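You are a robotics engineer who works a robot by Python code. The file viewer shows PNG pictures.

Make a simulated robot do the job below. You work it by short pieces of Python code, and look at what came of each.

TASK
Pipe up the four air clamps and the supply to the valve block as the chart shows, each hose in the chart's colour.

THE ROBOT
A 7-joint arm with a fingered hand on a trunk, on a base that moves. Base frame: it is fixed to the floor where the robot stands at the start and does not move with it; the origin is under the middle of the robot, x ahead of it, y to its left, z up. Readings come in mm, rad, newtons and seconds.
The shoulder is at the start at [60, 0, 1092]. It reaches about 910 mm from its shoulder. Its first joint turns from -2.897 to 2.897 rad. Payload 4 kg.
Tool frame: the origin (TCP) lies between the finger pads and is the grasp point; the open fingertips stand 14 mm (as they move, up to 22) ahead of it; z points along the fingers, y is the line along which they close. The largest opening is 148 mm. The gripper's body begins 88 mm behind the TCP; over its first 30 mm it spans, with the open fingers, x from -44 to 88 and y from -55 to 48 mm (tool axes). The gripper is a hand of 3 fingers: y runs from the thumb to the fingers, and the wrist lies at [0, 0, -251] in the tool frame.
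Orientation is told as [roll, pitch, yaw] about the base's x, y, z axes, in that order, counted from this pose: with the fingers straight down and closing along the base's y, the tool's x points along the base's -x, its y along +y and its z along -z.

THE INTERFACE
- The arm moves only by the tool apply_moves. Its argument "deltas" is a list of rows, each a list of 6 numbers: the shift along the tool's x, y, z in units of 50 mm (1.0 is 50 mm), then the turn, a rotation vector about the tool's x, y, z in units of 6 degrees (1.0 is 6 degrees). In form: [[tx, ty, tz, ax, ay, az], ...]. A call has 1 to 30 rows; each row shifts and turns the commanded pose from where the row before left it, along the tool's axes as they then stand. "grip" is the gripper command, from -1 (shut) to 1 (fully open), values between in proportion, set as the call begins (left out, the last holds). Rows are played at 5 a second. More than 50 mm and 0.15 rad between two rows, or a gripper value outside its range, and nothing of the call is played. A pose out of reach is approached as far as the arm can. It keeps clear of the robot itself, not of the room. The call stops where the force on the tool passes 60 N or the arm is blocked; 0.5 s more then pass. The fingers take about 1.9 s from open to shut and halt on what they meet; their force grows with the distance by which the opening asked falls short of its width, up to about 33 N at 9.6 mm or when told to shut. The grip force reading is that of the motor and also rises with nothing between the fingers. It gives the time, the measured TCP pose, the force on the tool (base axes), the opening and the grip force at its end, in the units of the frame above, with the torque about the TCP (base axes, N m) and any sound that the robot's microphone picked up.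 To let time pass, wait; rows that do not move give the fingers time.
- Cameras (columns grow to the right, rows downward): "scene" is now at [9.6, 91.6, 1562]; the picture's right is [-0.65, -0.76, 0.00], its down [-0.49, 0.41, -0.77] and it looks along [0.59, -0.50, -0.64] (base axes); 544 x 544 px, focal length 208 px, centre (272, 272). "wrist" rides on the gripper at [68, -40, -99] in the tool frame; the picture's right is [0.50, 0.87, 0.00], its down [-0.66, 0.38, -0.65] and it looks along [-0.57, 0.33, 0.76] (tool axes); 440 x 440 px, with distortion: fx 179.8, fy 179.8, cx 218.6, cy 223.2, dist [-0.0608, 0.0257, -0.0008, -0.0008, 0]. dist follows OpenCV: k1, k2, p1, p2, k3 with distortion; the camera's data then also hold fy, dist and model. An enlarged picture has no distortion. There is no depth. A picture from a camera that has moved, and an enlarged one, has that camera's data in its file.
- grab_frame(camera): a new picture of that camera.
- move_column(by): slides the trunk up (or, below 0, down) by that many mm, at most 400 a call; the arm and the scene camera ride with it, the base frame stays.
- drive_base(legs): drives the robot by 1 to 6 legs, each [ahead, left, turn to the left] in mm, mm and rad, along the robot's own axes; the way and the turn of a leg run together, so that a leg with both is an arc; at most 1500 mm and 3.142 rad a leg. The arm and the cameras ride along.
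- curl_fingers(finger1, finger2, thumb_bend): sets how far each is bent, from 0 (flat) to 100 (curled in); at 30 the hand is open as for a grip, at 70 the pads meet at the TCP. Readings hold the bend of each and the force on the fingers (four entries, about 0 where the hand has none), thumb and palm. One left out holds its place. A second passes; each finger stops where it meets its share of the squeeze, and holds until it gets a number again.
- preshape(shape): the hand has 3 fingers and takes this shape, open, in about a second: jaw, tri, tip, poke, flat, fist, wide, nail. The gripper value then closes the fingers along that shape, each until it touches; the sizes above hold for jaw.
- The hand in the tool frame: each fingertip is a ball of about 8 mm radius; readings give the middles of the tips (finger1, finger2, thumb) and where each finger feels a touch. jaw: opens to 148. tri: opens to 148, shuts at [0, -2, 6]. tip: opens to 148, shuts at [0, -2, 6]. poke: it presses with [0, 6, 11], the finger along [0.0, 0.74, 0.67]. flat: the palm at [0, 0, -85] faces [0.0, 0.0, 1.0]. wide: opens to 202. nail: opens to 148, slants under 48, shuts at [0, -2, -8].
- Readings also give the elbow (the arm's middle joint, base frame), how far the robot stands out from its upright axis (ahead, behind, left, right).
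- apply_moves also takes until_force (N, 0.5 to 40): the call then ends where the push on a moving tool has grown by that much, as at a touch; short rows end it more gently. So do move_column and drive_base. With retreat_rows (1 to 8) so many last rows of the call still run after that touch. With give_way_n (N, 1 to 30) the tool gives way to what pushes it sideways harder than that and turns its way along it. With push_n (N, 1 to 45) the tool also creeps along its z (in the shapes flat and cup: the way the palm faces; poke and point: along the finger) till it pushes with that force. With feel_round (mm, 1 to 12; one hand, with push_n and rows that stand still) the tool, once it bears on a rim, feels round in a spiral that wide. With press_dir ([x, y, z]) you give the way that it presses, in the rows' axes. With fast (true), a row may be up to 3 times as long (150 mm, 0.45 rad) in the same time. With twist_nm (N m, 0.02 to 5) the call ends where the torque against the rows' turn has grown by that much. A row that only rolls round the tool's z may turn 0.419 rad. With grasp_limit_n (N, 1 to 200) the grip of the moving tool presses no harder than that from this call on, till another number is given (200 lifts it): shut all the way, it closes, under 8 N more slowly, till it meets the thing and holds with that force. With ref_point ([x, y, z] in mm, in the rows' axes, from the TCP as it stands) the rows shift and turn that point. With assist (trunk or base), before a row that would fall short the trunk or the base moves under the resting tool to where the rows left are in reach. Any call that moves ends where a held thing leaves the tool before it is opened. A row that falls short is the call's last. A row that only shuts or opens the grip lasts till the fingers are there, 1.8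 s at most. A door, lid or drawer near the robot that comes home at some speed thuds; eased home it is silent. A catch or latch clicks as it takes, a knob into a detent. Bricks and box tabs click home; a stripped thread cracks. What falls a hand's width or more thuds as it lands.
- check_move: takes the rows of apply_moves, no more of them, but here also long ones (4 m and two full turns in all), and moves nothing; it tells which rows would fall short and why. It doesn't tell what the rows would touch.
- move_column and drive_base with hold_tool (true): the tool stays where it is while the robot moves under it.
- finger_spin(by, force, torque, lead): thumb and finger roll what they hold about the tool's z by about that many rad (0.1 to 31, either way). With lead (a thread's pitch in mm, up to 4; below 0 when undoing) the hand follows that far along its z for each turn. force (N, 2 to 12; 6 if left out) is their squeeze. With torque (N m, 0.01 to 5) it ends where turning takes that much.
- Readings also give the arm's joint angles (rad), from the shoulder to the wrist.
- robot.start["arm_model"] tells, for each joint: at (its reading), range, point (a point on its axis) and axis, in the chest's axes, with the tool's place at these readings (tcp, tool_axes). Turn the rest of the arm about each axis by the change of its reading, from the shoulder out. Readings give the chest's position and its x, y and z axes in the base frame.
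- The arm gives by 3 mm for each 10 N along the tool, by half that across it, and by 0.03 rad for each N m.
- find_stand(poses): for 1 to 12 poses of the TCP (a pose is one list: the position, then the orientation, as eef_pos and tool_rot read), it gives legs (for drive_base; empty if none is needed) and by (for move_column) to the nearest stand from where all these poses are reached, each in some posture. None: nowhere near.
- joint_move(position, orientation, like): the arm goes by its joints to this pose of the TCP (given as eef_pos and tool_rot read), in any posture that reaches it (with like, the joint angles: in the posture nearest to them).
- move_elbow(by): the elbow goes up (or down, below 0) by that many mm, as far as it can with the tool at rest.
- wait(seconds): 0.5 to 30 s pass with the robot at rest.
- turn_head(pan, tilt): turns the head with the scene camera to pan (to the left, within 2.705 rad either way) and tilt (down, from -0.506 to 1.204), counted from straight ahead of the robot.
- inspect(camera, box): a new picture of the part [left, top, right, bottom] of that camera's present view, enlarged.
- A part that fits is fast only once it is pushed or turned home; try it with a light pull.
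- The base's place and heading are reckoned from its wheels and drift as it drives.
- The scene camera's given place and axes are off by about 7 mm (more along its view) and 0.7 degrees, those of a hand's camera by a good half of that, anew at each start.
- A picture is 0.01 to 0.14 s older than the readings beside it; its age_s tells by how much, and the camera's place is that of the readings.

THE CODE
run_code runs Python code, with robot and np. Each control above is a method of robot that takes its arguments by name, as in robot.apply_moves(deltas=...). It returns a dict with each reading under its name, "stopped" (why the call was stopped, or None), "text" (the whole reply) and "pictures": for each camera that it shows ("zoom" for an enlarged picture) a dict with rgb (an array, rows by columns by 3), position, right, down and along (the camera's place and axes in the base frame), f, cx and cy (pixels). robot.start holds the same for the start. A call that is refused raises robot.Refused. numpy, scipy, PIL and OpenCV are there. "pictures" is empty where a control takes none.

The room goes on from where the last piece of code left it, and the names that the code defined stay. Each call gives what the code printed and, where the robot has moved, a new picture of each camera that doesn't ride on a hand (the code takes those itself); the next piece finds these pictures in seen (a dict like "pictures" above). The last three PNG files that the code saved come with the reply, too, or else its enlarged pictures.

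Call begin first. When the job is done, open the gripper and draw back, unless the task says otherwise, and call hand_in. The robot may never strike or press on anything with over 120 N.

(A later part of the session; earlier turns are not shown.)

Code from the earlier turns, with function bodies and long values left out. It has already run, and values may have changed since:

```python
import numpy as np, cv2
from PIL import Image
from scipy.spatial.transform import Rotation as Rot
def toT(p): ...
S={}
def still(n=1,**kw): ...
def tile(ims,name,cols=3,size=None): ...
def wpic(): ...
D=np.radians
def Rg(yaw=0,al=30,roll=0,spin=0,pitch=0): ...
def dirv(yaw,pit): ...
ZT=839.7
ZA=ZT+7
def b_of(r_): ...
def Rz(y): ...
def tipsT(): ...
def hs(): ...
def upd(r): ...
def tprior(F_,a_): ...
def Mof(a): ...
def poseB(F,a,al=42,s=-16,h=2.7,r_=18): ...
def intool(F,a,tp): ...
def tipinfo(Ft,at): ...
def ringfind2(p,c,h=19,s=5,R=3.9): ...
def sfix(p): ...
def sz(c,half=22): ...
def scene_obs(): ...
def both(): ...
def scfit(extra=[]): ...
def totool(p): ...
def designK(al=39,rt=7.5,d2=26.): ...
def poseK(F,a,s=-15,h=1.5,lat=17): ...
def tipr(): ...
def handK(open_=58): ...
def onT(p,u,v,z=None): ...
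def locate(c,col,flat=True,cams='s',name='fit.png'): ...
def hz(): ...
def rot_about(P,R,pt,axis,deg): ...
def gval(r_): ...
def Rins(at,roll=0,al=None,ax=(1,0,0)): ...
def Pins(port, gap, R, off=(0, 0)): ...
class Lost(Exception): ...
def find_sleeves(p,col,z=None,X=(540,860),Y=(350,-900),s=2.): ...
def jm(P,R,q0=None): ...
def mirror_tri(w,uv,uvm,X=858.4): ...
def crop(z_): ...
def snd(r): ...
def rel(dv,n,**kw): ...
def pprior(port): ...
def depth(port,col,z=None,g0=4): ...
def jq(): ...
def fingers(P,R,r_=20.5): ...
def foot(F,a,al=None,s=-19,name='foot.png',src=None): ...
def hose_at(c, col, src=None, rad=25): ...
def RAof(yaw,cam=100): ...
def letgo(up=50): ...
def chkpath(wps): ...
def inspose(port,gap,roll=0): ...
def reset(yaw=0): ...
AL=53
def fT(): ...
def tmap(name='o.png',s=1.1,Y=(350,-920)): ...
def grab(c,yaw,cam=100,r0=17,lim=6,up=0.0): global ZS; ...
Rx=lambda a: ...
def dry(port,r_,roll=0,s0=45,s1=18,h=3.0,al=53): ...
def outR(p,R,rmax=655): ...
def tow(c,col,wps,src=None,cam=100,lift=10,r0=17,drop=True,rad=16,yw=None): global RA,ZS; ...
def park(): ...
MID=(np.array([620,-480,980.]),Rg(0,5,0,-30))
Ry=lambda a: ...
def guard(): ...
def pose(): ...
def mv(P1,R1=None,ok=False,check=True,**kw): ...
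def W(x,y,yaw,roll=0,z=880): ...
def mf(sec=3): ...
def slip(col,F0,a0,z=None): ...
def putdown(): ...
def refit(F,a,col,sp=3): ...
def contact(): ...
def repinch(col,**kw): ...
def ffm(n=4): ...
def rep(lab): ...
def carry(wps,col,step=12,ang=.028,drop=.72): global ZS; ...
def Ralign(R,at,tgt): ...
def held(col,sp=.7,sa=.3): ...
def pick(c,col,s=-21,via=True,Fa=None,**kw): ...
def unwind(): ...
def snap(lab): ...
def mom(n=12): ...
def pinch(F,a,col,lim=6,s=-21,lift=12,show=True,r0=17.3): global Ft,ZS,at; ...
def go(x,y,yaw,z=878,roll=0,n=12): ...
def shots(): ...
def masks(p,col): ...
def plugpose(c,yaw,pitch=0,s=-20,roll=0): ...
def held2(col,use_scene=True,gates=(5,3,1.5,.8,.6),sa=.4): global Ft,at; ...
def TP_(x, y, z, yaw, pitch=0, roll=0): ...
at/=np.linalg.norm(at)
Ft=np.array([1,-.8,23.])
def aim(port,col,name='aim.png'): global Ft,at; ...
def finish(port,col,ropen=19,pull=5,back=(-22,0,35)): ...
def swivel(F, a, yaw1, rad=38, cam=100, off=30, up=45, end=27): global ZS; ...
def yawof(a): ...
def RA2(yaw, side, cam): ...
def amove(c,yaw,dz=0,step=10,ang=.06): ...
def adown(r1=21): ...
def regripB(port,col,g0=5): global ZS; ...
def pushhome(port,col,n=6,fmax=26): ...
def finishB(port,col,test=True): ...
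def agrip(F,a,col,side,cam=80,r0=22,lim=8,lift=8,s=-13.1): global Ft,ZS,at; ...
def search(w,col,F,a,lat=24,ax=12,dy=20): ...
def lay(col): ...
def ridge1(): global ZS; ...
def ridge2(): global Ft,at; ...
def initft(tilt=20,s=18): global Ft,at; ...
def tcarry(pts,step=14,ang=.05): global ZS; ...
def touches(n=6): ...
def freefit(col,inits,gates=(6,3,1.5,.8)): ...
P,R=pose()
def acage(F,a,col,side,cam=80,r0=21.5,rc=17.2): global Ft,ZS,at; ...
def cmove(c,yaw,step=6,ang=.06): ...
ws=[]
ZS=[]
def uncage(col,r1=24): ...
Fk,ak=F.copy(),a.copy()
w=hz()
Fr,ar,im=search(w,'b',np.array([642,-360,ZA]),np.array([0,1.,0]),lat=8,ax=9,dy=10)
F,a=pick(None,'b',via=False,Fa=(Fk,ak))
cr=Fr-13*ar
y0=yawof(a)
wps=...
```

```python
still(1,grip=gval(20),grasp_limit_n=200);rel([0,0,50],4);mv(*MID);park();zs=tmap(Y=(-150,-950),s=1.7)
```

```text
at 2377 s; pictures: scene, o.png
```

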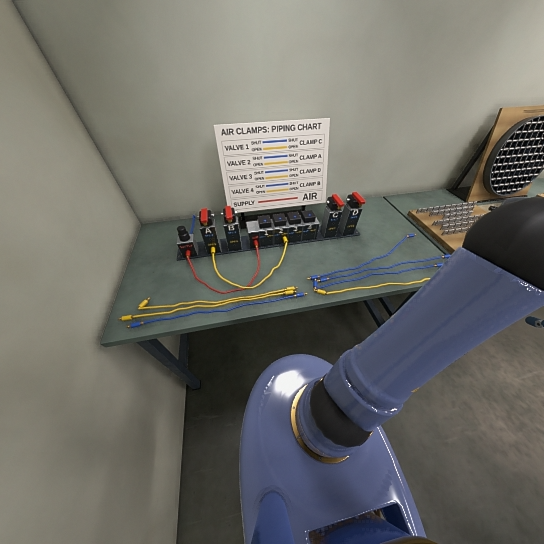

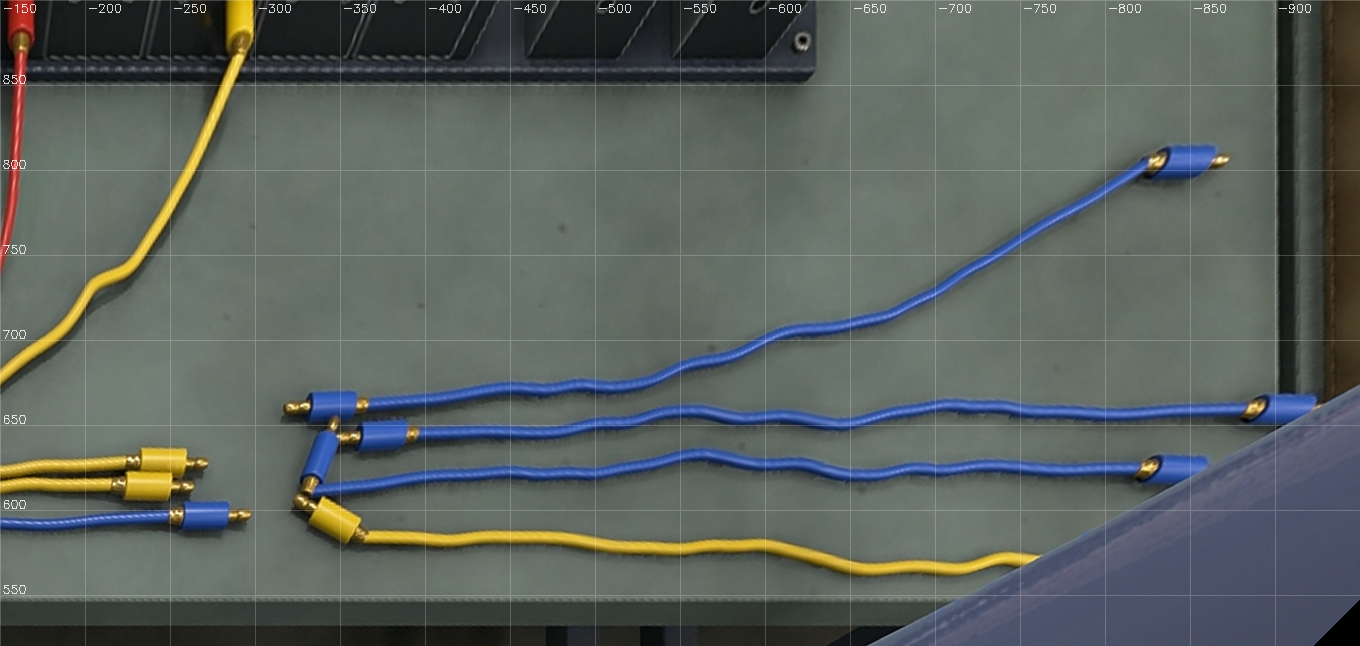

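```python
def pinch(F,a,col,lim=6,s=-21,lift=12,show=True,r0=17.3,dyaw=0):
    global Ft,at,ZS
    still(1,grip=gval(20.5),grasp_limit_n=200);Q=Rz(D(dyaw))
    def PB(F,a): return poseB(F+s*a-s*(Q@a),Q@a,AL,s=s,h=2,r_=17.3)
    P_,R_=PB(F,a)
    if np.linalg.norm(pose()[0]-P_-[0,0,14])>14: mv(P_+[0,0,22],R_)
    mv(P_+[0,0,13],R_)
    F,a,z=refit(F,a,col);ZS=[z]
    P_,R_=PB(F,a);R_=Rot.from_rotvec(a*D(1.5)).as_matrix()@R_
    still(1,grip=gval(r0));mv(P_+[0,0,9],R_,step=3,until_force=4)
    e=P_-pose()[0];e[2]=0
    if np.linalg.norm(e)>1.0: rel(e*.6,1)
    r=rel([0,0,-14],7,until_force=2.0);dz=(pose()[0]-P_).round(1);t=S.get('touch')
    if not r['stopped'] or dz[2]>3.2: ZS.append(hz());tile([z_['rgb'] for z_ in ZS],'t.png',2,440);raise Lost('no table touch where expected %s %s'%(dz,t))
    for i in range(8):
        m_=max(S['finger forces'][1],S['finger forces'][4])
        if .35<m_<1.6: break
        rel([0,0,.2 if m_>1 else -.25],1);still(1)
    print('down',dz,'eased',i,(pose()[0]-P_).round(1),S['finger forces']);ZS.append(hz())
    still(1,grip=gval(14),grasp_limit_n=3);still(1);print('closed',S['finger forces'],((tipsT()-F)@Mof(a)).round(1).tolist(),fT())
    r=rel([0,0,-3.5],4,until_force=2.5);still(1);print('repress',(pose()[0]-P_).round(1),S['finger forces'],((tipsT()-F)@Mof(a)).round(1).tolist(),fT());ZS.append(hz());Pg,Rgr=ZS[-1]['tp']
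    Ft,at=intool(F+s*a-s*(Q@a),Q@a,(Pg,Rgr))
    rel([0,0,lift+1],4);still(1);ZS.append(hz())
    if S['finger forces'][1]>.5:
        still(1,grip=gval(12),grasp_limit_n=lim);still(2);print('held',S['finger forces'],S['bend'],S.get('touch'));ZS.append(hz())
    if show:tile([z_['rgb'][120:400,60:340] for z_ in ZS],'t.png',5,270)
    if S['finger forces'][1]<.5: raise Lost('not lifted')
F,a=locate((803,-860),'b',name=None);F=F+[1.2,0,0]
P_,R_=poseB(F,a,AL,s=-21,h=2,r_=17.3);print(chkpath([MID,(P_+[0,0,75],R_),(P_,R_)]),(P_-251*R_[:,2]).round(0))
```

```text
plug [ 801.1 -852.4  846.7] yaw -86.5 pitch 0.0 [93] 0.158
would fall short: row 7, 8 (row 7: the arm is stretched; short by 14.0 mm and 0.052 rad; no clear posture reaches the last pose from here; it does with the base 100.0 mm ahead and 0.0 to the left; it does with the tool turned by [-0.227, -0.244, 0.401] rad about the base axes; with assist the robot looks for a place from which the rows are in reach) [ 789. -632. 1010.]
at 2377 s; pictures: scene, 4102_zoom.png
```

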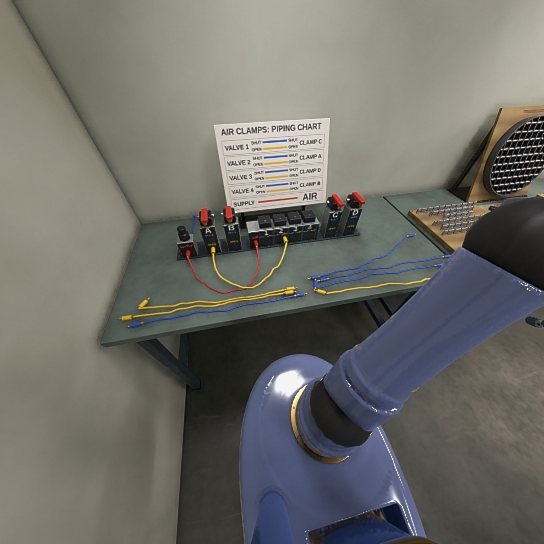

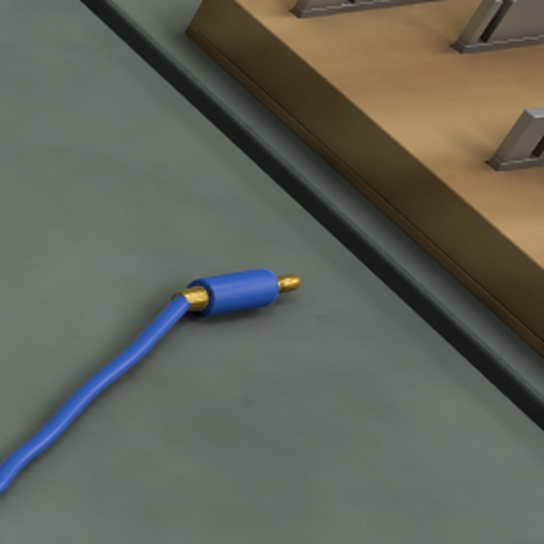

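```python
a2=Rz(D(16))@a;P_,R_=poseB(F-21*a+21*a2,a2,AL,s=-21,h=2,r_=17.3);t=chkpath([MID,(P_+[0,0,75],R_),(P_,R_)]);print(t)
if t.startswith('every'):
    still(1,grip=gval(20.5),grasp_limit_n=200);mv(*MID);mv(P_+[0,0,75],R_);pinch(F,a,'b',dyaw=16,lift=6,r0=18);print(S['joint angles'])
```

```text
every row is in reach
refit [-1.8 -0.3 -0. ] [ 0.012 -1.     0.001] [145] 0.164
down [0.7 1.1 0.9] eased 0 [0.7 1.1 0.9] [0.0, 0.7, 0.1, 0.0, 0.9, 0.0]
closed [0.1, 1.9, 0.0, 0.1, 1.9, 0.0] [[-11.8, 2.2, 19.2], [-16.6, -12.3, 3.7], [-24.0, 12.3, 3.3]] [-0.3 -0.1  0.1]
repress [ 0.5  0.5 -0.9] [0.0, 2.5, 0.1, 0.0, 3.7, 0.1] [[-12.6, 3.1, 18.4], [-16.5, -11.8, 2.8], [-24.8, 13.3, 2.5]] [-0.7  0.7  1.1]
held [0.1, 5.0, 0.0, 0.1, 4.8, 0.0] [72.0, 67.0, 66.0] [None, [-10.6, 2.7, 7.4], [-4.0, -10.1, 6.3]]
[0.445, 1.246, -0.74, 0.78, 0.15, 0.457, 1.785]
at 2411 s; pictures: scene, t.png
```

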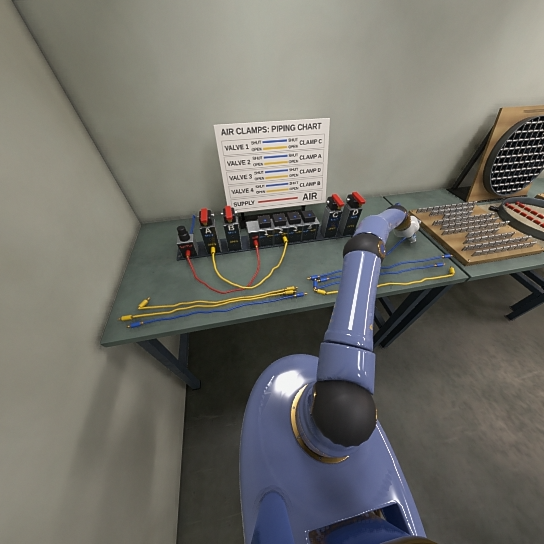

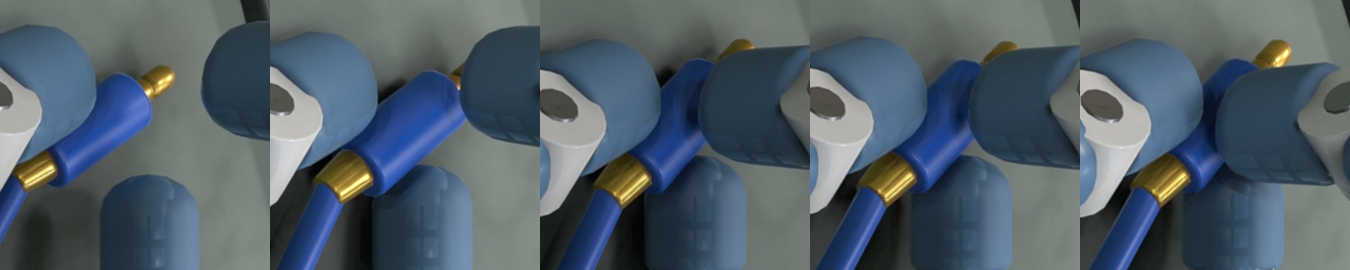

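```python
P,R=pose();c=P+R@(Ft-20*at);y0=yawof(R@at);print(c.round(1),y0);ZS=[hz()]
for k in range(1,6):
    mv(*plugpose(c+[0,0,0],y0+7*k),step=8,ang=.03);still(2);ZS.append(hz());print(7*k,S['finger forces'])
    if S['finger forces'][1]<3.5: break
tile([z_['rgb'][90:440,20:370] for z_ in ZS],'t.png',3,400)
```

```text
[ 799.4 -833.1  853.8] -73.26863093808069
7 [0.0, 5.0, 0.1, 0.1, 4.9, 0.0]
14 [0.0, 5.5, 0.0, 0.0, 5.5, 0.0]
21 [0.0, 5.4, 0.1, 0.1, 5.4, 0.0]
28 [0.0, 5.3, 0.0, 0.0, 5.4, 0.0]
35 [0.1, 2.6, 0.1, 0.1, 2.8, 0.0]
at 2420 s; pictures: scene, t.png
```

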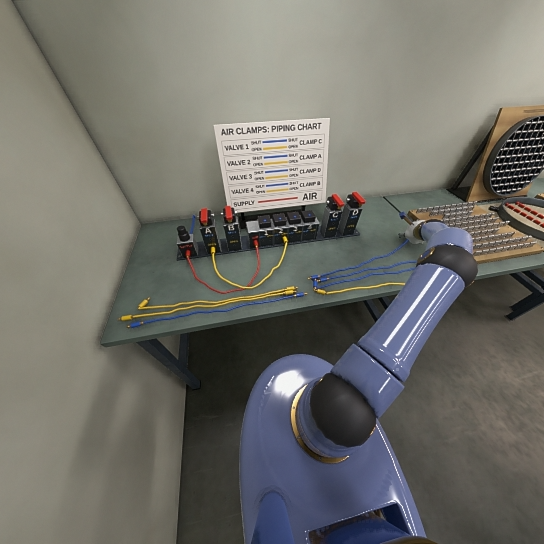

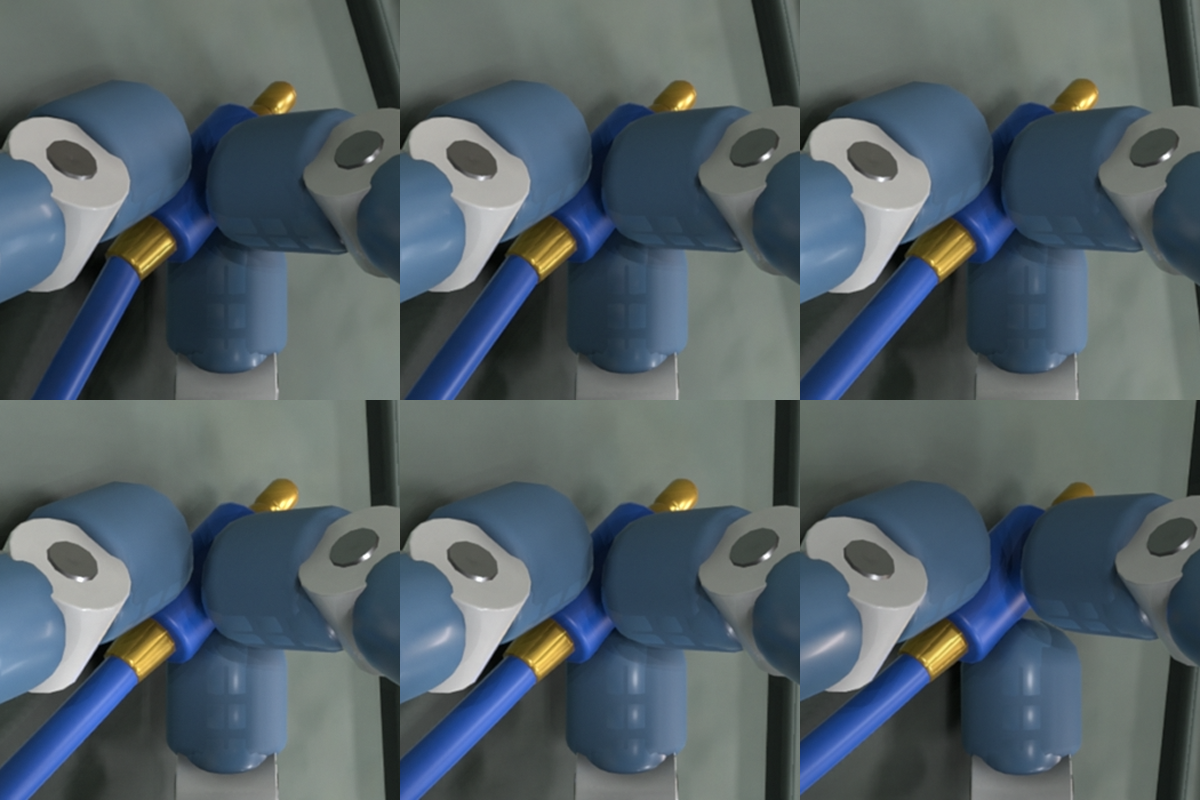

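```python
mv(*plugpose(c,y0+15),step=8,ang=.04);print(S['finger forces']);putdown();rel([-15,15,50],4);mv([700,-600,980],Rg(-40,30,0,-30));unwind();park();zs=tmap(Y=(-150,-950),s=1.7)
```

```text
[0.1, 3.2, 0.0, 0.1, 3.3, 0.0]
STOP stopped in row 5: the force on the tool changed by as much as was asked; the commanded pose now lies on the row's line, as far along as the tool got
at 2435 s; pictures: scene, o.png
```

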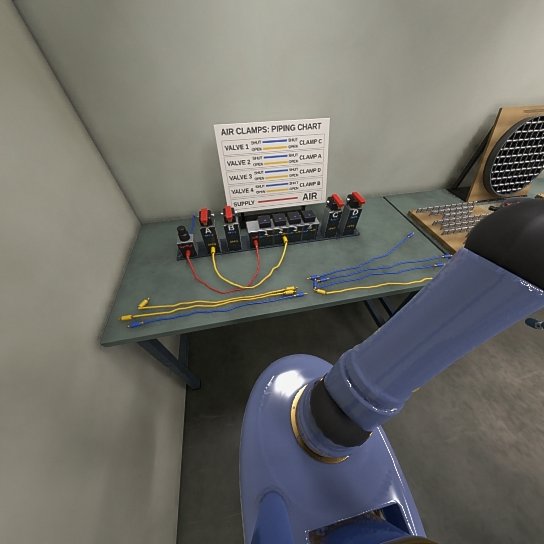

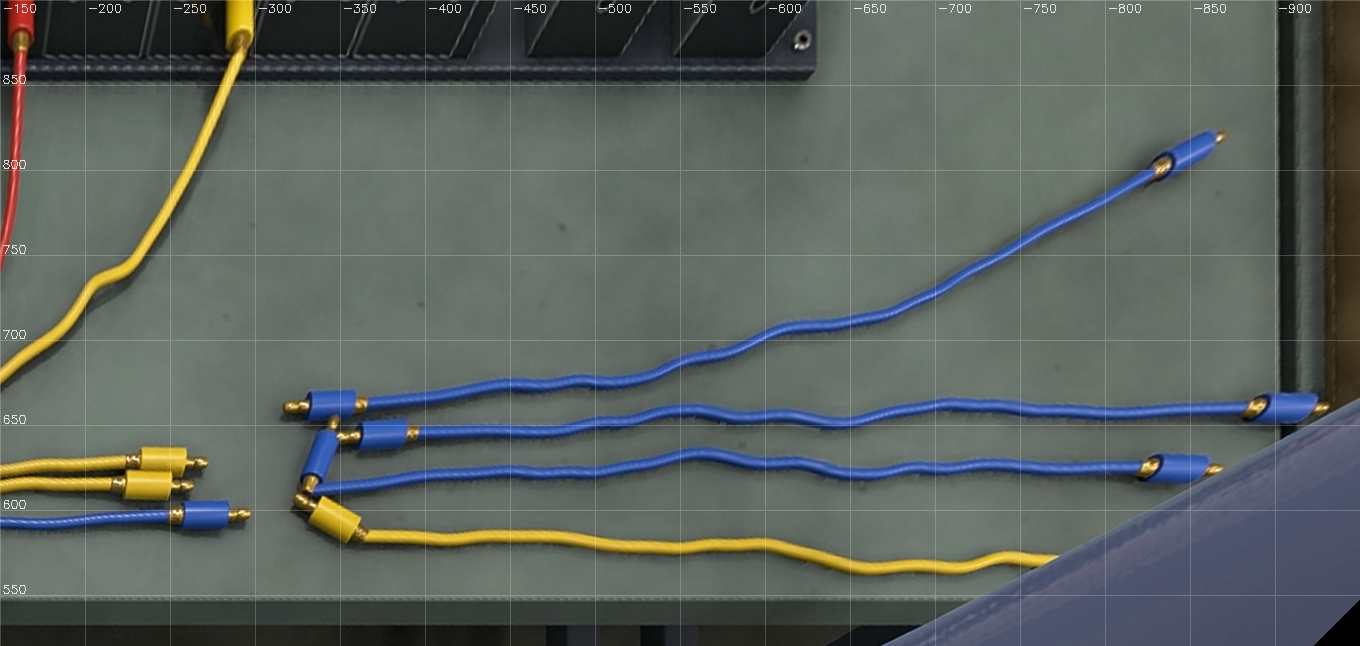

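```python
def fpush(p0,p1,r_=30,cam=100,away=None,step=6):
    # push along the bench with one fingertip from p0 to p1 (the other two tips go ahead, or towards 'away')
    global ZS
    p0=np.array(p0,float);p1=np.array(p1,float);d=(p1-p0)/np.linalg.norm(p1-p0);u=d if away is None else np.array(away,float)/np.linalg.norm(away)
    yw=np.degrees(np.arctan2(u[1],u[0]))-90;RA=RA2(yw,-1,cam)
    c0=np.r_[p0+r_*u,ZT+15.3];c1=np.r_[p1+r_*u,ZT+15.3]
    still(1,grip=gval(r_),grasp_limit_n=200);P=pose()[0]
    if P[2]<880: mv([P[0],P[1],890])
    if np.linalg.norm((P-c0)[:2])>110: mv([min(c0[0],790),c0[1],925],RA)
    mv(c0+[0,0,24],RA);T=tipsT();e=p0-T[np.linalg.norm(T[:,:2]-p0,axis=1).argmin(),:2];rel(np.r_[e*.8,-8],3);ZS=[hz()]
    r=rel([0,0,-21],8,until_force=2);dz=(pose()[0]-c0).round(1);print('down',dz,S.get('touch'),fT())
    if not r['stopped'] or dz[2]>3.2: raise Lost('no table touch %s'%dz)
    rel([0,0,.9],1);z=pose()[0][2];n=int(np.linalg.norm(p1-p0)/20)+1
    for k in range(1,n+1):
        q=c0+(c1-c0)*k/n;q[2]=ZT+16.2;r=mv(q,RA,step=step,until_force=4);ZS.append(hz())
        if r['stopped']: break
    rel(np.r_[-3*d,3],1);rel([0,0,35],4);ZS.append(hz());tile([z_['rgb'] for z_ in ZS],'t.png',6,220)
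print(hose_at(np.array([673.,-440]),'b',src=zs,rad=10),hose_at(np.array([644.,-440]),'b',src=zs,rad=10))
mv(*MID);fpush((659.5,-440),(720,-436))
park();zs=tmap(Y=(-150,-950),s=1.7)
```

```text
(array([ 673.087, -439.864]), np.float64(99.38959150108303)) (array([ 646.886, -439.814]), np.float64(89.26086660959184))
down [-0.8 -0.6  0.5] [[24.6, 14.8, 14.7], [-25.1, 14.8, 15.2], None] [ 0.1 -1.3  3.5]
at 2456 s; pictures: scene, t.png, o.png
```

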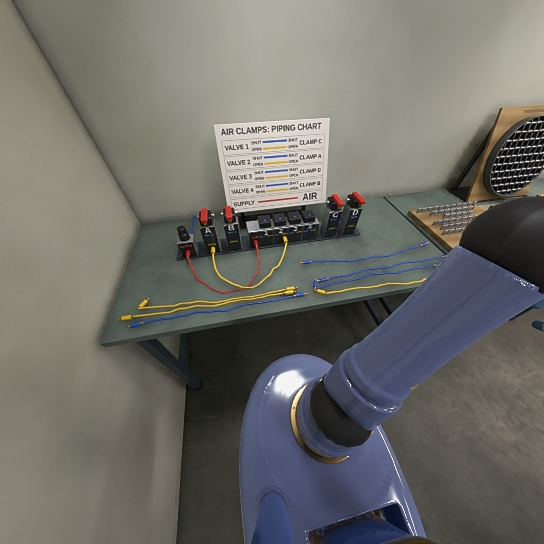

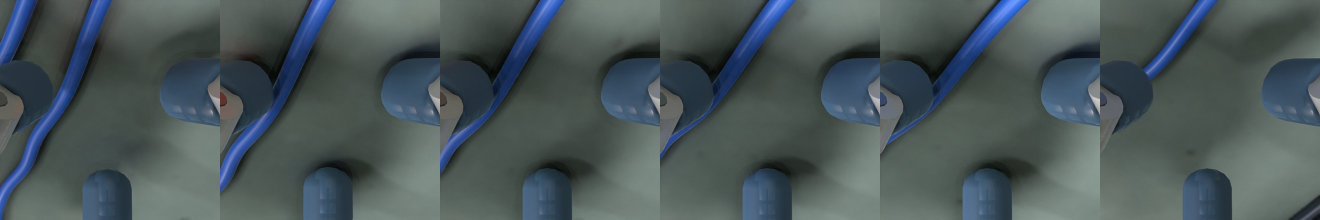

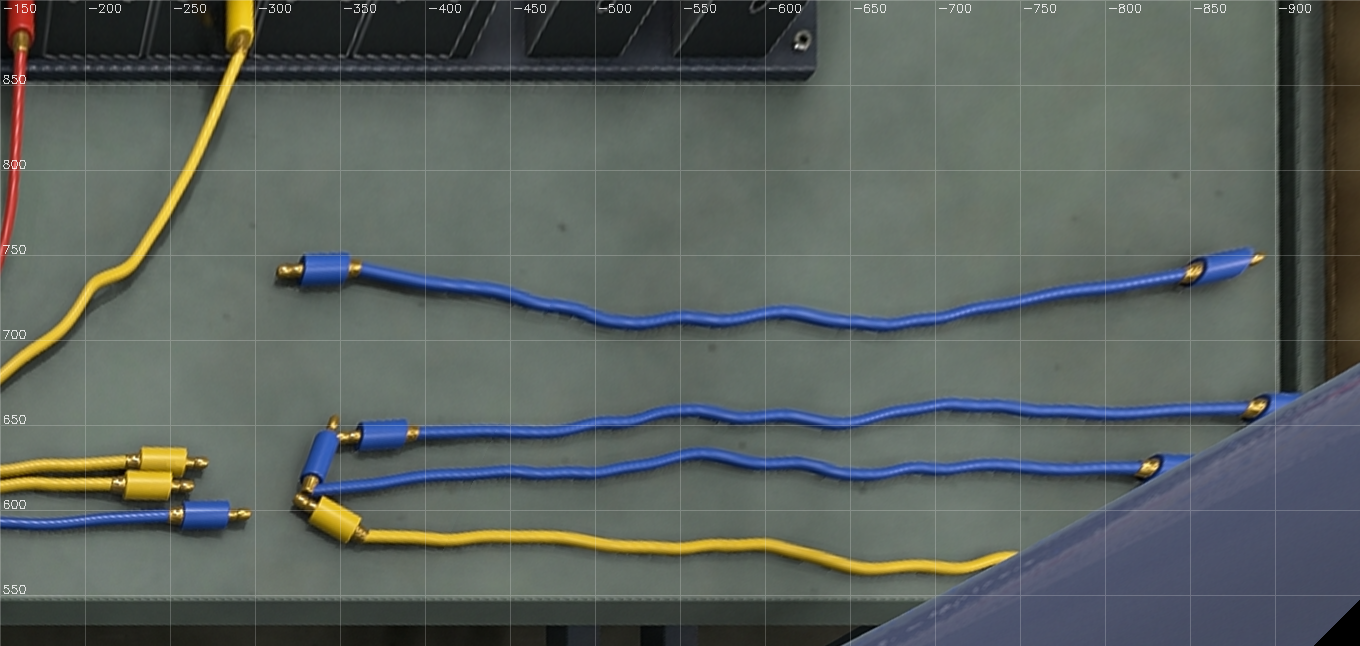

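```python
def twirl(F,a,col,yaw1,cam=None,r_=23,shift=(0,0),play=22):
    # swivel a loose plug about its hose joint between open fingertips, without gripping it
    global ZS,Ft,at
    y0=yawof(a);d=(yaw1-y0+180)%360-180;sg=np.sign(d);side=int(sg)
    cam=(90-d/2-sg*play/2) if cam is None else cam
    def hp(F,a): return np.r_[(F-14*a-side*np.array([-a[1],a[0],0])*5.75)[:2],ZT+15.3]
    RA=RA2(y0,side,cam);PA=hp(F,a);still(1,grip=gval(r_),grasp_limit_n=200);P=pose()[0]
    if P[2]<880: mv([P[0],P[1],890])
    if np.linalg.norm((P-PA)[:2])>110: mv([min(PA[0],790),PA[1],925],RA)
    mv(PA+[0,0,22],RA);F,a,z=refit(F,a,col);ZS=[z];y0=yawof(a);d=(yaw1-y0+180)%360-180;RA=RA2(y0,side,cam);PA=hp(F,a)
    mv(PA+[0,0,15],RA,step=3,until_force=4);e=PA-pose()[0];e[2]=0
    if np.linalg.norm(e)>1: rel(e*.6,1)
    r=rel([0,0,-20],8,until_force=2);dz=(pose()[0]-PA).round(1);print('down',dz,fT())
    if not r['stopped'] or dz[2]>3.2: raise Lost('no table touch %s'%dz)
    rel([0,0,1.0],1);J=F-36*a
    def goto(yw,sk,k):
        a_=dirv(D(yw),0);n_=np.array([-a_[1],a_[0],0]);c=J+np.r_[np.array(shift)*k,0]+22*a_-side*n_*(5.75+2*abs(sk)/22);c[2]=ZT+16.6
        mv(c,Rz(D(yw+sk-y0))@RA,step=4,ang=.06);ZS.append(hz());print(round(yw),S['finger forces'],S.get('touch'))
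    n=int(abs(d)/22)+1;goto(y0,sg*play*.7,0)
    for k in range(1,n+1): goto(y0+d*k/n,sg*play,k/n)
    goto(y0+d,sg*play*.2,1);still(1,grip=gval(r_+3));a1=dirv(D(yaw1),0);Fg=J+np.r_[shift,0]+36*a1
    rel([0,0,30],4);still(2);w=hz();ZS.append(w);F,a,im=search(w,col,Fg,a1,lat=16,ax=9,dy=30);Image.fromarray(im).resize((440,440)).save('fit.png')
    tile([z_['rgb'] for z_ in ZS],'t.png',4,300);return F,a
F,a=locate((740,-327),'b',name=None);F=F+[1.2,0,0]
mv(*MID);F,a=twirl(F,a,'b',30,shift=(-10,0))
```

```text
plug [ 737.8 -325.8  846.7] yaw 91.5 pitch 0.0 [138] 0.176
refit [-1.4  0.5 -0.1] [-0.029  1.     0.001] [176] 0.2
down [-0.8 -0.5  0.3] [ 0.5 -0.7  0.8]
92 [0.1, 0.1, 0.0, 0.0, 0.0, 0.0] None
71 [0.1, 0.0, 0.1, 0.0, 0.0, 0.0] None
51 [0.3, 0.4, 0.1, 0.1, 0.0, 0.0] [None, [-16.4, 5.6, 7.7], None]
30 [0.5, 0.6, 0.0, 0.0, 0.0, 0.0] [[15.6, 16.9, 7.8], [-15.9, 5.7, 7.0], None]
30 [0.4, 0.3, 0.0, 0.0, 0.0, 0.0] [[17.5, 13.2, 13.4], [-19.0, 7.9, 13.8], None]
search [ 752.6 -365.8  846.7] -0.0 [0] nan
at 2480 s; pictures: scene, fit.png, t.png
```

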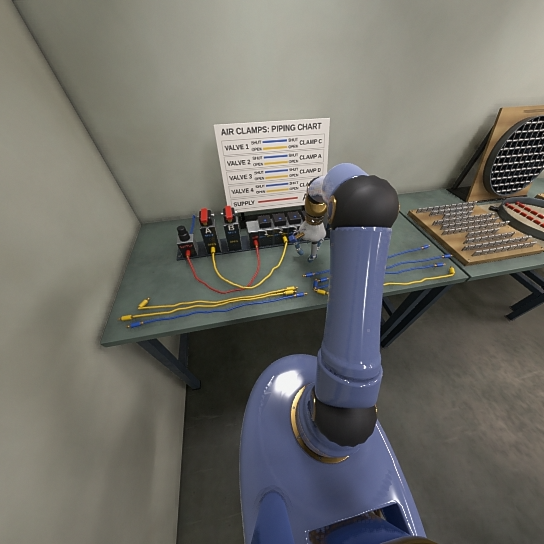

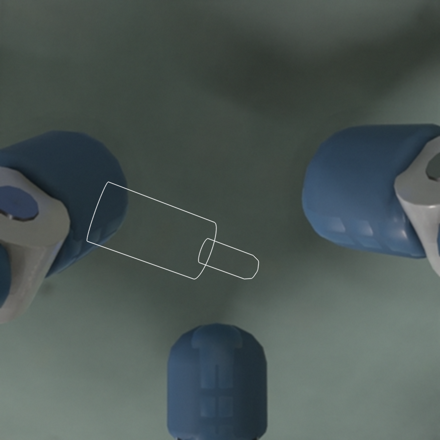

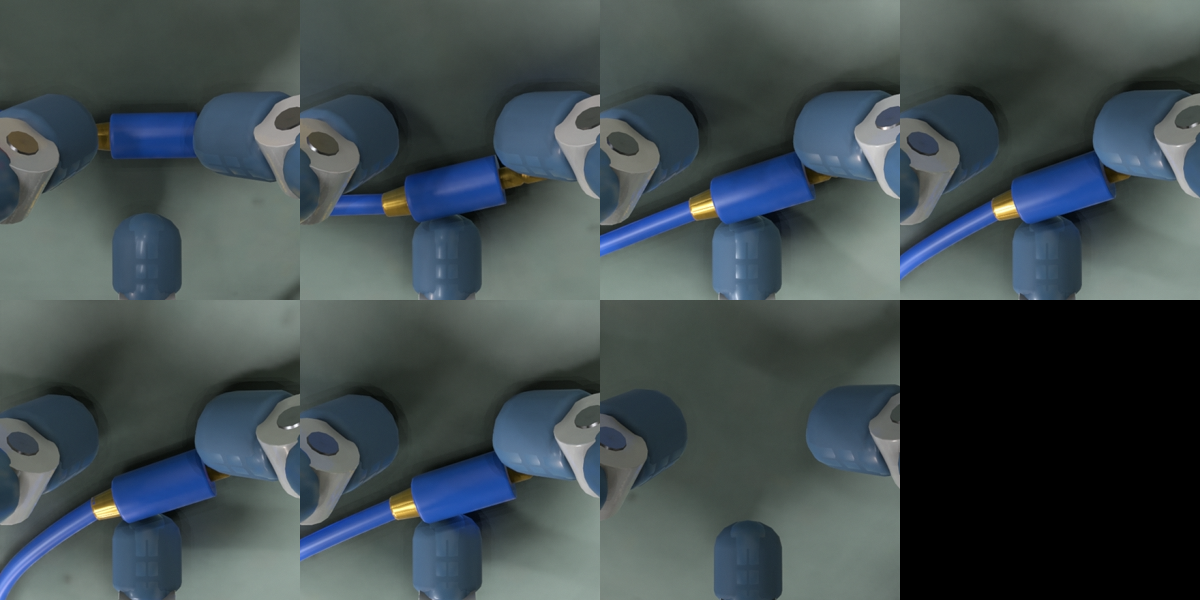

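```python
park();zs=tmap(Y=(-150,-950),s=1.7)
```

```text
at 2485 s; pictures: scene, o.png
```

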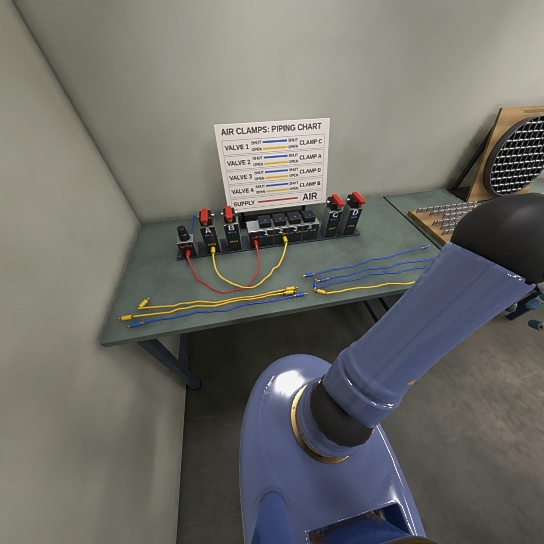

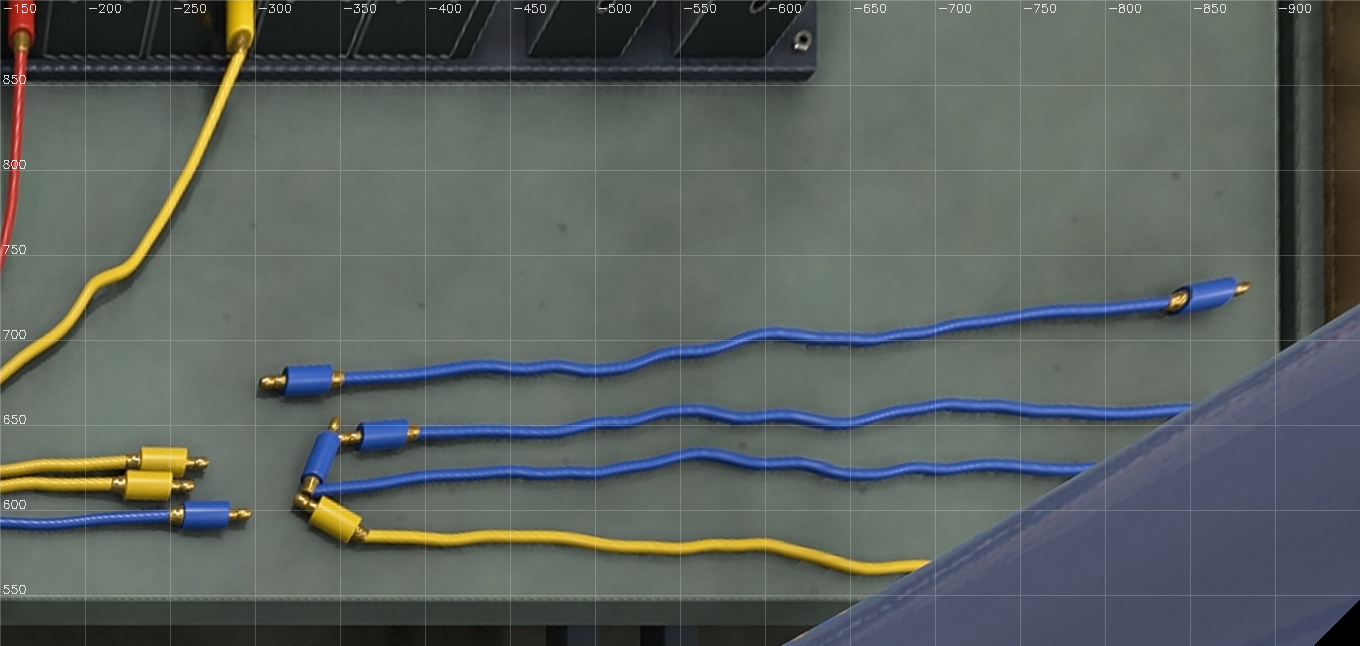

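```python
mv(*MID);fpush((665,-440),(693,-440))
mv([706,-332,ZT+50]);still(1);w=hz();Fk,ak,im=search(w,'b',np.array([702,-317,ZA]),dirv(D(88),0),lat=16,ax=6,dy=10)
mv([652,-372,ZT+52]);still(1);w=hz();Fr,ar,im=search(w,'b',np.array([641,-360,ZA]),np.array([0,1.,0]),lat=6,ax=6,dy=5)
rel([20,20,30],3)
F,a=pick(None,'b',via=False,Fa=(Fk,ak),lift=9);print(toT(S['elbow']).round(0))
```

```text
down [ 0.3 -0.5  0.2] [None, [-25.1, 15.4, 14.6], None] [ 1.  -0.5  0.2]
search [ 717.4 -315.6  846.6] 81.0 [225] 0.21
search [ 639.9 -358.4  846.6] 95.1 [237] 0.215
refit [ 0.3 -0.1 -0. ] [0.174 0.985 0.002] [155] 0.176
down [-0.2 -0.5  0.3] eased 0 [-0.2 -0.5  0.3] [0.0, 0.6, 0.0, 0.1, 1.0, 0.0]
closed [0.0, 2.4, 0.1, 0.1, 2.2, 0.0] [[-10.5, 1.5, 18.3], [-18.7, -10.6, 3.7], [-19.4, 15.3, 3.6]] [-1.   0.   0.3]
repress [ 0.9  0.4 -0.5] [0.0, 2.9, 0.0, 0.0, 3.7, 0.0] [[-10.5, -0.7, 18.1], [-20.4, -14.4, 3.6], [-19.4, 13.1, 3.3]] [0.2 0.1 0.9]
held [0.0, 2.5, 0.1, 0.0, 2.5, 0.0] [70.0, 66.0, 65.0] [None, [-11.6, 2.0, 7.4], [-3.4, -9.6, 7.5]]
[ 2.   1.2 22.8] [0.519 0.3   0.8  ] [0.757, 0.791, 0.215, 1.52, 0.689, 1.361, -1.244]
[ 448. -408. 1206.]
at 2518 s; pictures: scene, t.png
```

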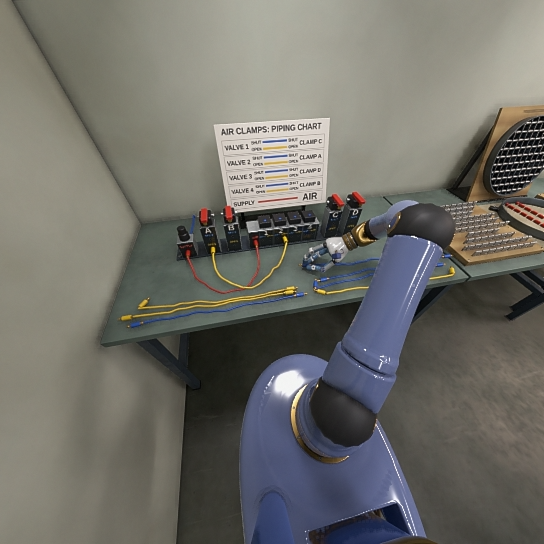

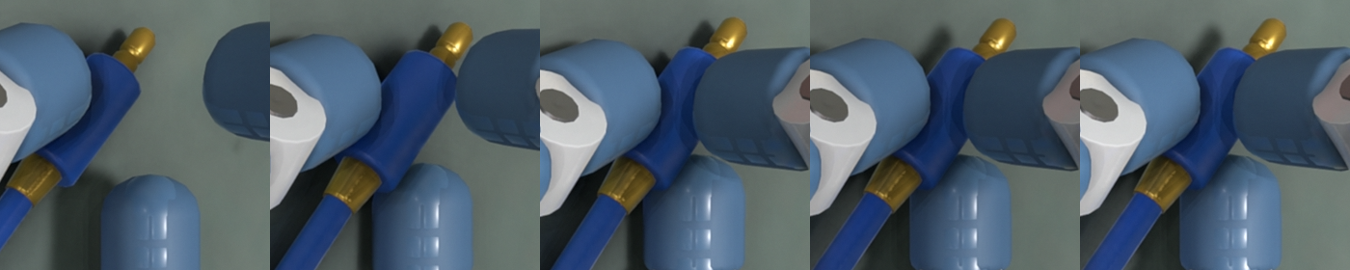

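```python
ZS=[hz()]
r=upd(robot.curl_fingers(finger2=68,thumb_bend=68));hs();print(r['text'][:300]);still(2);hs();ZS.append(hz())
tile([z_['rgb'][120:400,60:340] for z_ in ZS],'t.png',2,330)
```

```text
bend [70.0, 65.0, 69.0] ff [0.0, 2.8, 0.1, 0.0, 2.6, 0.1] gf 3.2 tips [[9.2, 5.0, 4.0], [-14.2, 8.6, 9.0], [0.2, -13.2, 7.6]] touch [None, [-11.7, 1.9, 8.8], [-4.4, -8.5, 9.3]]
time: 2518.5
eef_pos: [527.2, -586.6, 868.6]
tool_rot: [0.568, 0.782, -1.394]
force: [0.6, -0.4, -0.5]
mean force: [-0.24, -0.3, 0.1]
moment: [0.0, 0.04, 0.04]
gripper_width: 5.6
grasp_force: 3.2
shape: fingers
bend: [70.0, 65.0, 69.0]
finger forces: [0.0, 2.8, 0.1, 0.0, 2.6, 0.1]
fingertips: [[9.2,
bend [70.0, 65.0, 69.0] ff [0.0, 2.8, 0.0, 0.0, 2.7, 0.1] gf 2.8 tips [[9.2, 5.0, 4.0], [-14.2, 8.6, 9.0], [0.2, -13.2, 7.6]] touch [None, [-11.4, 1.8, 8.9], [-4.6, -9.0, 8.6]]
at 2519 s; pictures: scene, t.png
```

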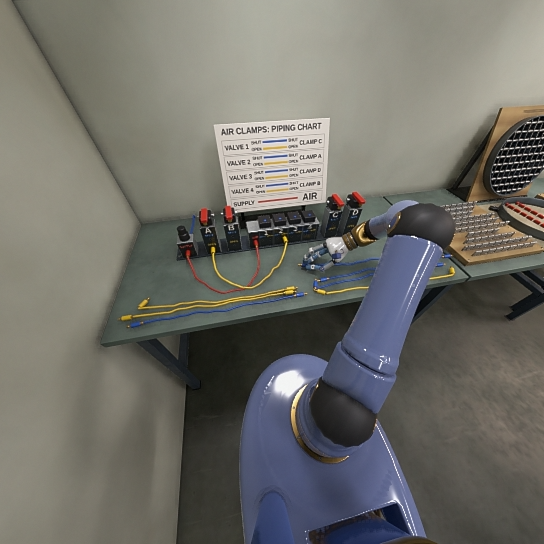

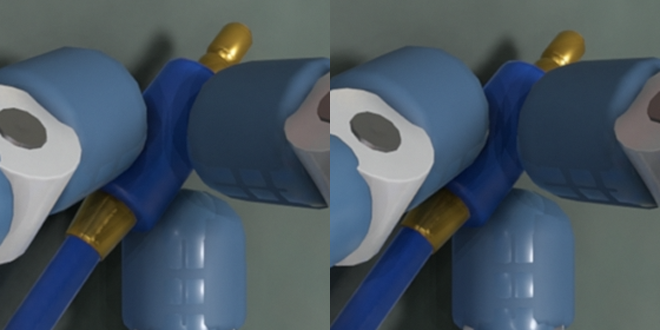

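```python
ims=held2('b',use_scene=True,gates=(3,1.5,.8,.6),sa=.15)
cr=Fr-13*ar;P,R=pose();y0=yawof(R@at);c=P+R@(Ft-20*at);print(c.round(1),y0)
wps=[plugpose((c[0]+(cr[0]-c[0])*k,c[1]+(cr[1]-c[1])*k,z),y0+19*k) for k,z in((.2,862),(.45,866),(.7,867),(1,866))]
carry(wps,'b',step=8,drop=.6)
P,R=pose();print((P+R@(Ft-20*at)-cr).round(1))
```

```text
contacts s [-20.6 -21.1] Ft [ 2.1  3.6 25.6] axis [ 0.998 -0.038 -0.043] tilt to z 34.6 [69, 124] 0.135
[ 715.4 -332.8  857. ] 77.7804699494027
[ 699. -344.  874.] 2.7 0.1 [70.0, 65.0, 69.0] [0.792, 0.81, 0.223, 1.494, 0.663, 1.44, -1.304]
[ 681. -354.  878.] 2.7 0.1 [70.0, 65.0, 69.0] [0.805, 0.817, 0.222, 1.466, 0.606, 1.511, -1.34]
[ 661. -362.  877.] 2.7 0.0 [70.0, 65.0, 69.0] [0.817, 0.826, 0.222, 1.447, 0.543, 1.573, -1.401]
[ 641. -376.  877.] 2.7 0.0 [70.0, 65.0, 69.0] [0.827, 0.84, 0.215, 1.417, 0.471, 1.644, -1.443]
[ 0.8 -1.2 18.8]
at 2525 s; pictures: scene, t.png
```

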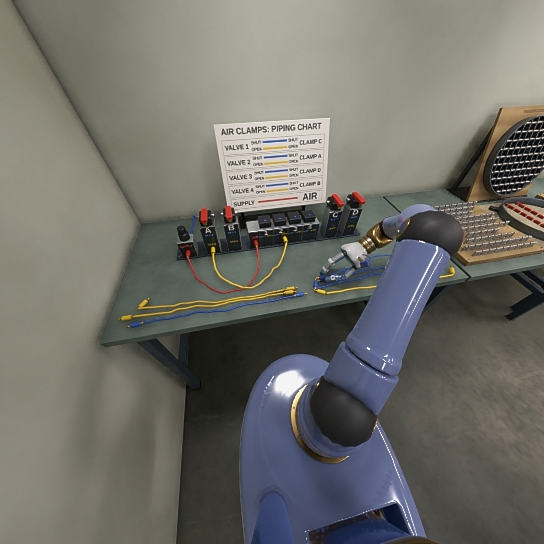

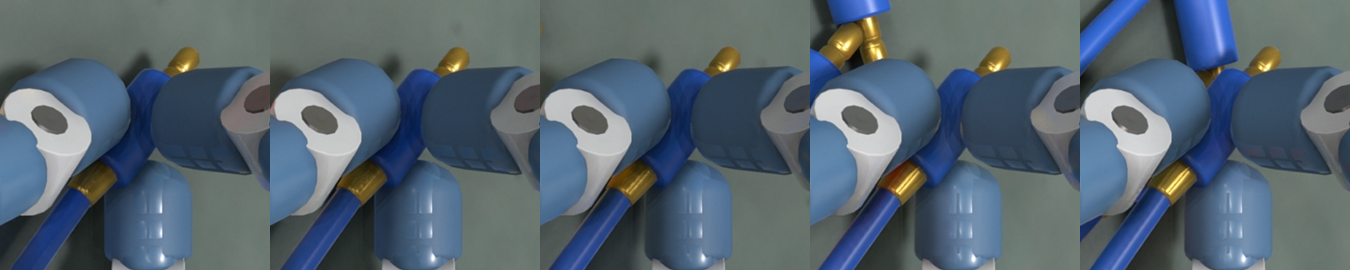

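```python
def ridge1():
    global ZS
    r=rel([0,0,-11],8,until_force=1.5);P,R=pose();c=P+R@(Ft-20*at);print('rest at',round(c[2]-ZA,1),r['stopped'] is not None,S['finger forces'],fT());ZS=[hz()]
    if not r['stopped'] or not 9.5<c[2]-ZA<17: raise Lost('no rest')
    upd(robot.curl_fingers(finger1=64));upd(robot.curl_fingers(finger1=64,finger2=65,thumb_bend=65));hs();ZS.append(hz())
    dz=ZA+6.0-tipsT()[1:,2].mean()
    r=rel([0,0,dz],5,until_force=2);print('down',round(dz,1),r['stopped'] is not None,(tipsT()[:,2]-ZA).round(1),S['finger forces'],fT());ZS.append(hz())
    still(1,grip=gval(13),grasp_limit_n=4);still(1);hs();ZS.append(hz())
def ridge2(steps=((10,8),(8,14))):
    rel([0,0,10],4);still(1);hs();ZS.append(hz())
    if min(S['finger forces'][1],S['finger forces'][4])<.5: raise Lost('not lifted')
    for g,l in steps:
        still(1,grip=gval(g),grasp_limit_n=l);still(2);print(S['finger forces'],S['bend']);ZS.append(hz())
    hs()
try:
    ridge1()
    if min(S['finger forces'][0],S['finger forces'][1],S['finger forces'][4])>.7: ridge2()
finally: tile([z_['rgb'][90:410,40:360] for z_ in ZS],'t.png',4,330)
```

```text
rest at 16.4 True [0.0, 3.8, 0.0, 0.1, 3.9, 0.0] [ 0.2  0.7 -0.5]
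bend [64.0, 63.0, 65.0] ff [0.0, 0.0, 0.0, 0.1, 0.0, 0.1] gf 0.1 tips [[15.8, 10.2, 6.2], [-17.6, 10.3, 8.1], [-0.6, -16.8, 5.8]] touch None
down -9.5 False [30.7  7.7  8.2] [0.0, 0.1, 0.0, 0.0, 0.1, 0.0] [-0.4 -0.5 -1.2]
bend [66.0, 67.0, 67.0] ff [2.7, 3.2, 0.1, 0.0, 3.8, 0.0] gf 2.8 tips [[13.0, 8.0, 5.8], [-11.6, 7.2, 5.6], [-0.2, -13.3, 5.8]] touch [[8.7, 4.2, 8.9], [-7.5, 2.5, 4.7], [-0.6, -7.0, 4.8]]
bend [66.0, 67.0, 67.0] ff [2.2, 3.5, 0.1, 0.0, 4.2, 0.0] gf 4.3 tips [[13.4, 7.2, 6.4], [-11.6, 7.2, 5.6], [-0.8, -14.6, 5.7]] touch [[9.8, 4.1, 8.7], [-6.7, 3.5, 4.6], [-0.1, -8.1, 5.1]]
[4.9, 6.8, 0.1, 0.0, 8.0, 0.0] [67.0, 68.0, 67.0]
[9.0, 11.2, 0.0, 0.1, 13.5, 0.0] [68.0, 68.0, 67.0]
bend [68.0, 68.0, 67.0] ff [9.0, 11.2, 0.0, 0.1, 13.5, 0.0] gf 13.8 tips [[11.5, 6.8, 5.0], [-10.6, 6.0, 4.8], [-0.6, -12.9, 6.1]] touch [[7.5, 3.0, 7.6], [-7.1, 2.5, 3.6], [0.5, -8.0, 4.9]]
at 2537 s; pictures: scene, t.png
```

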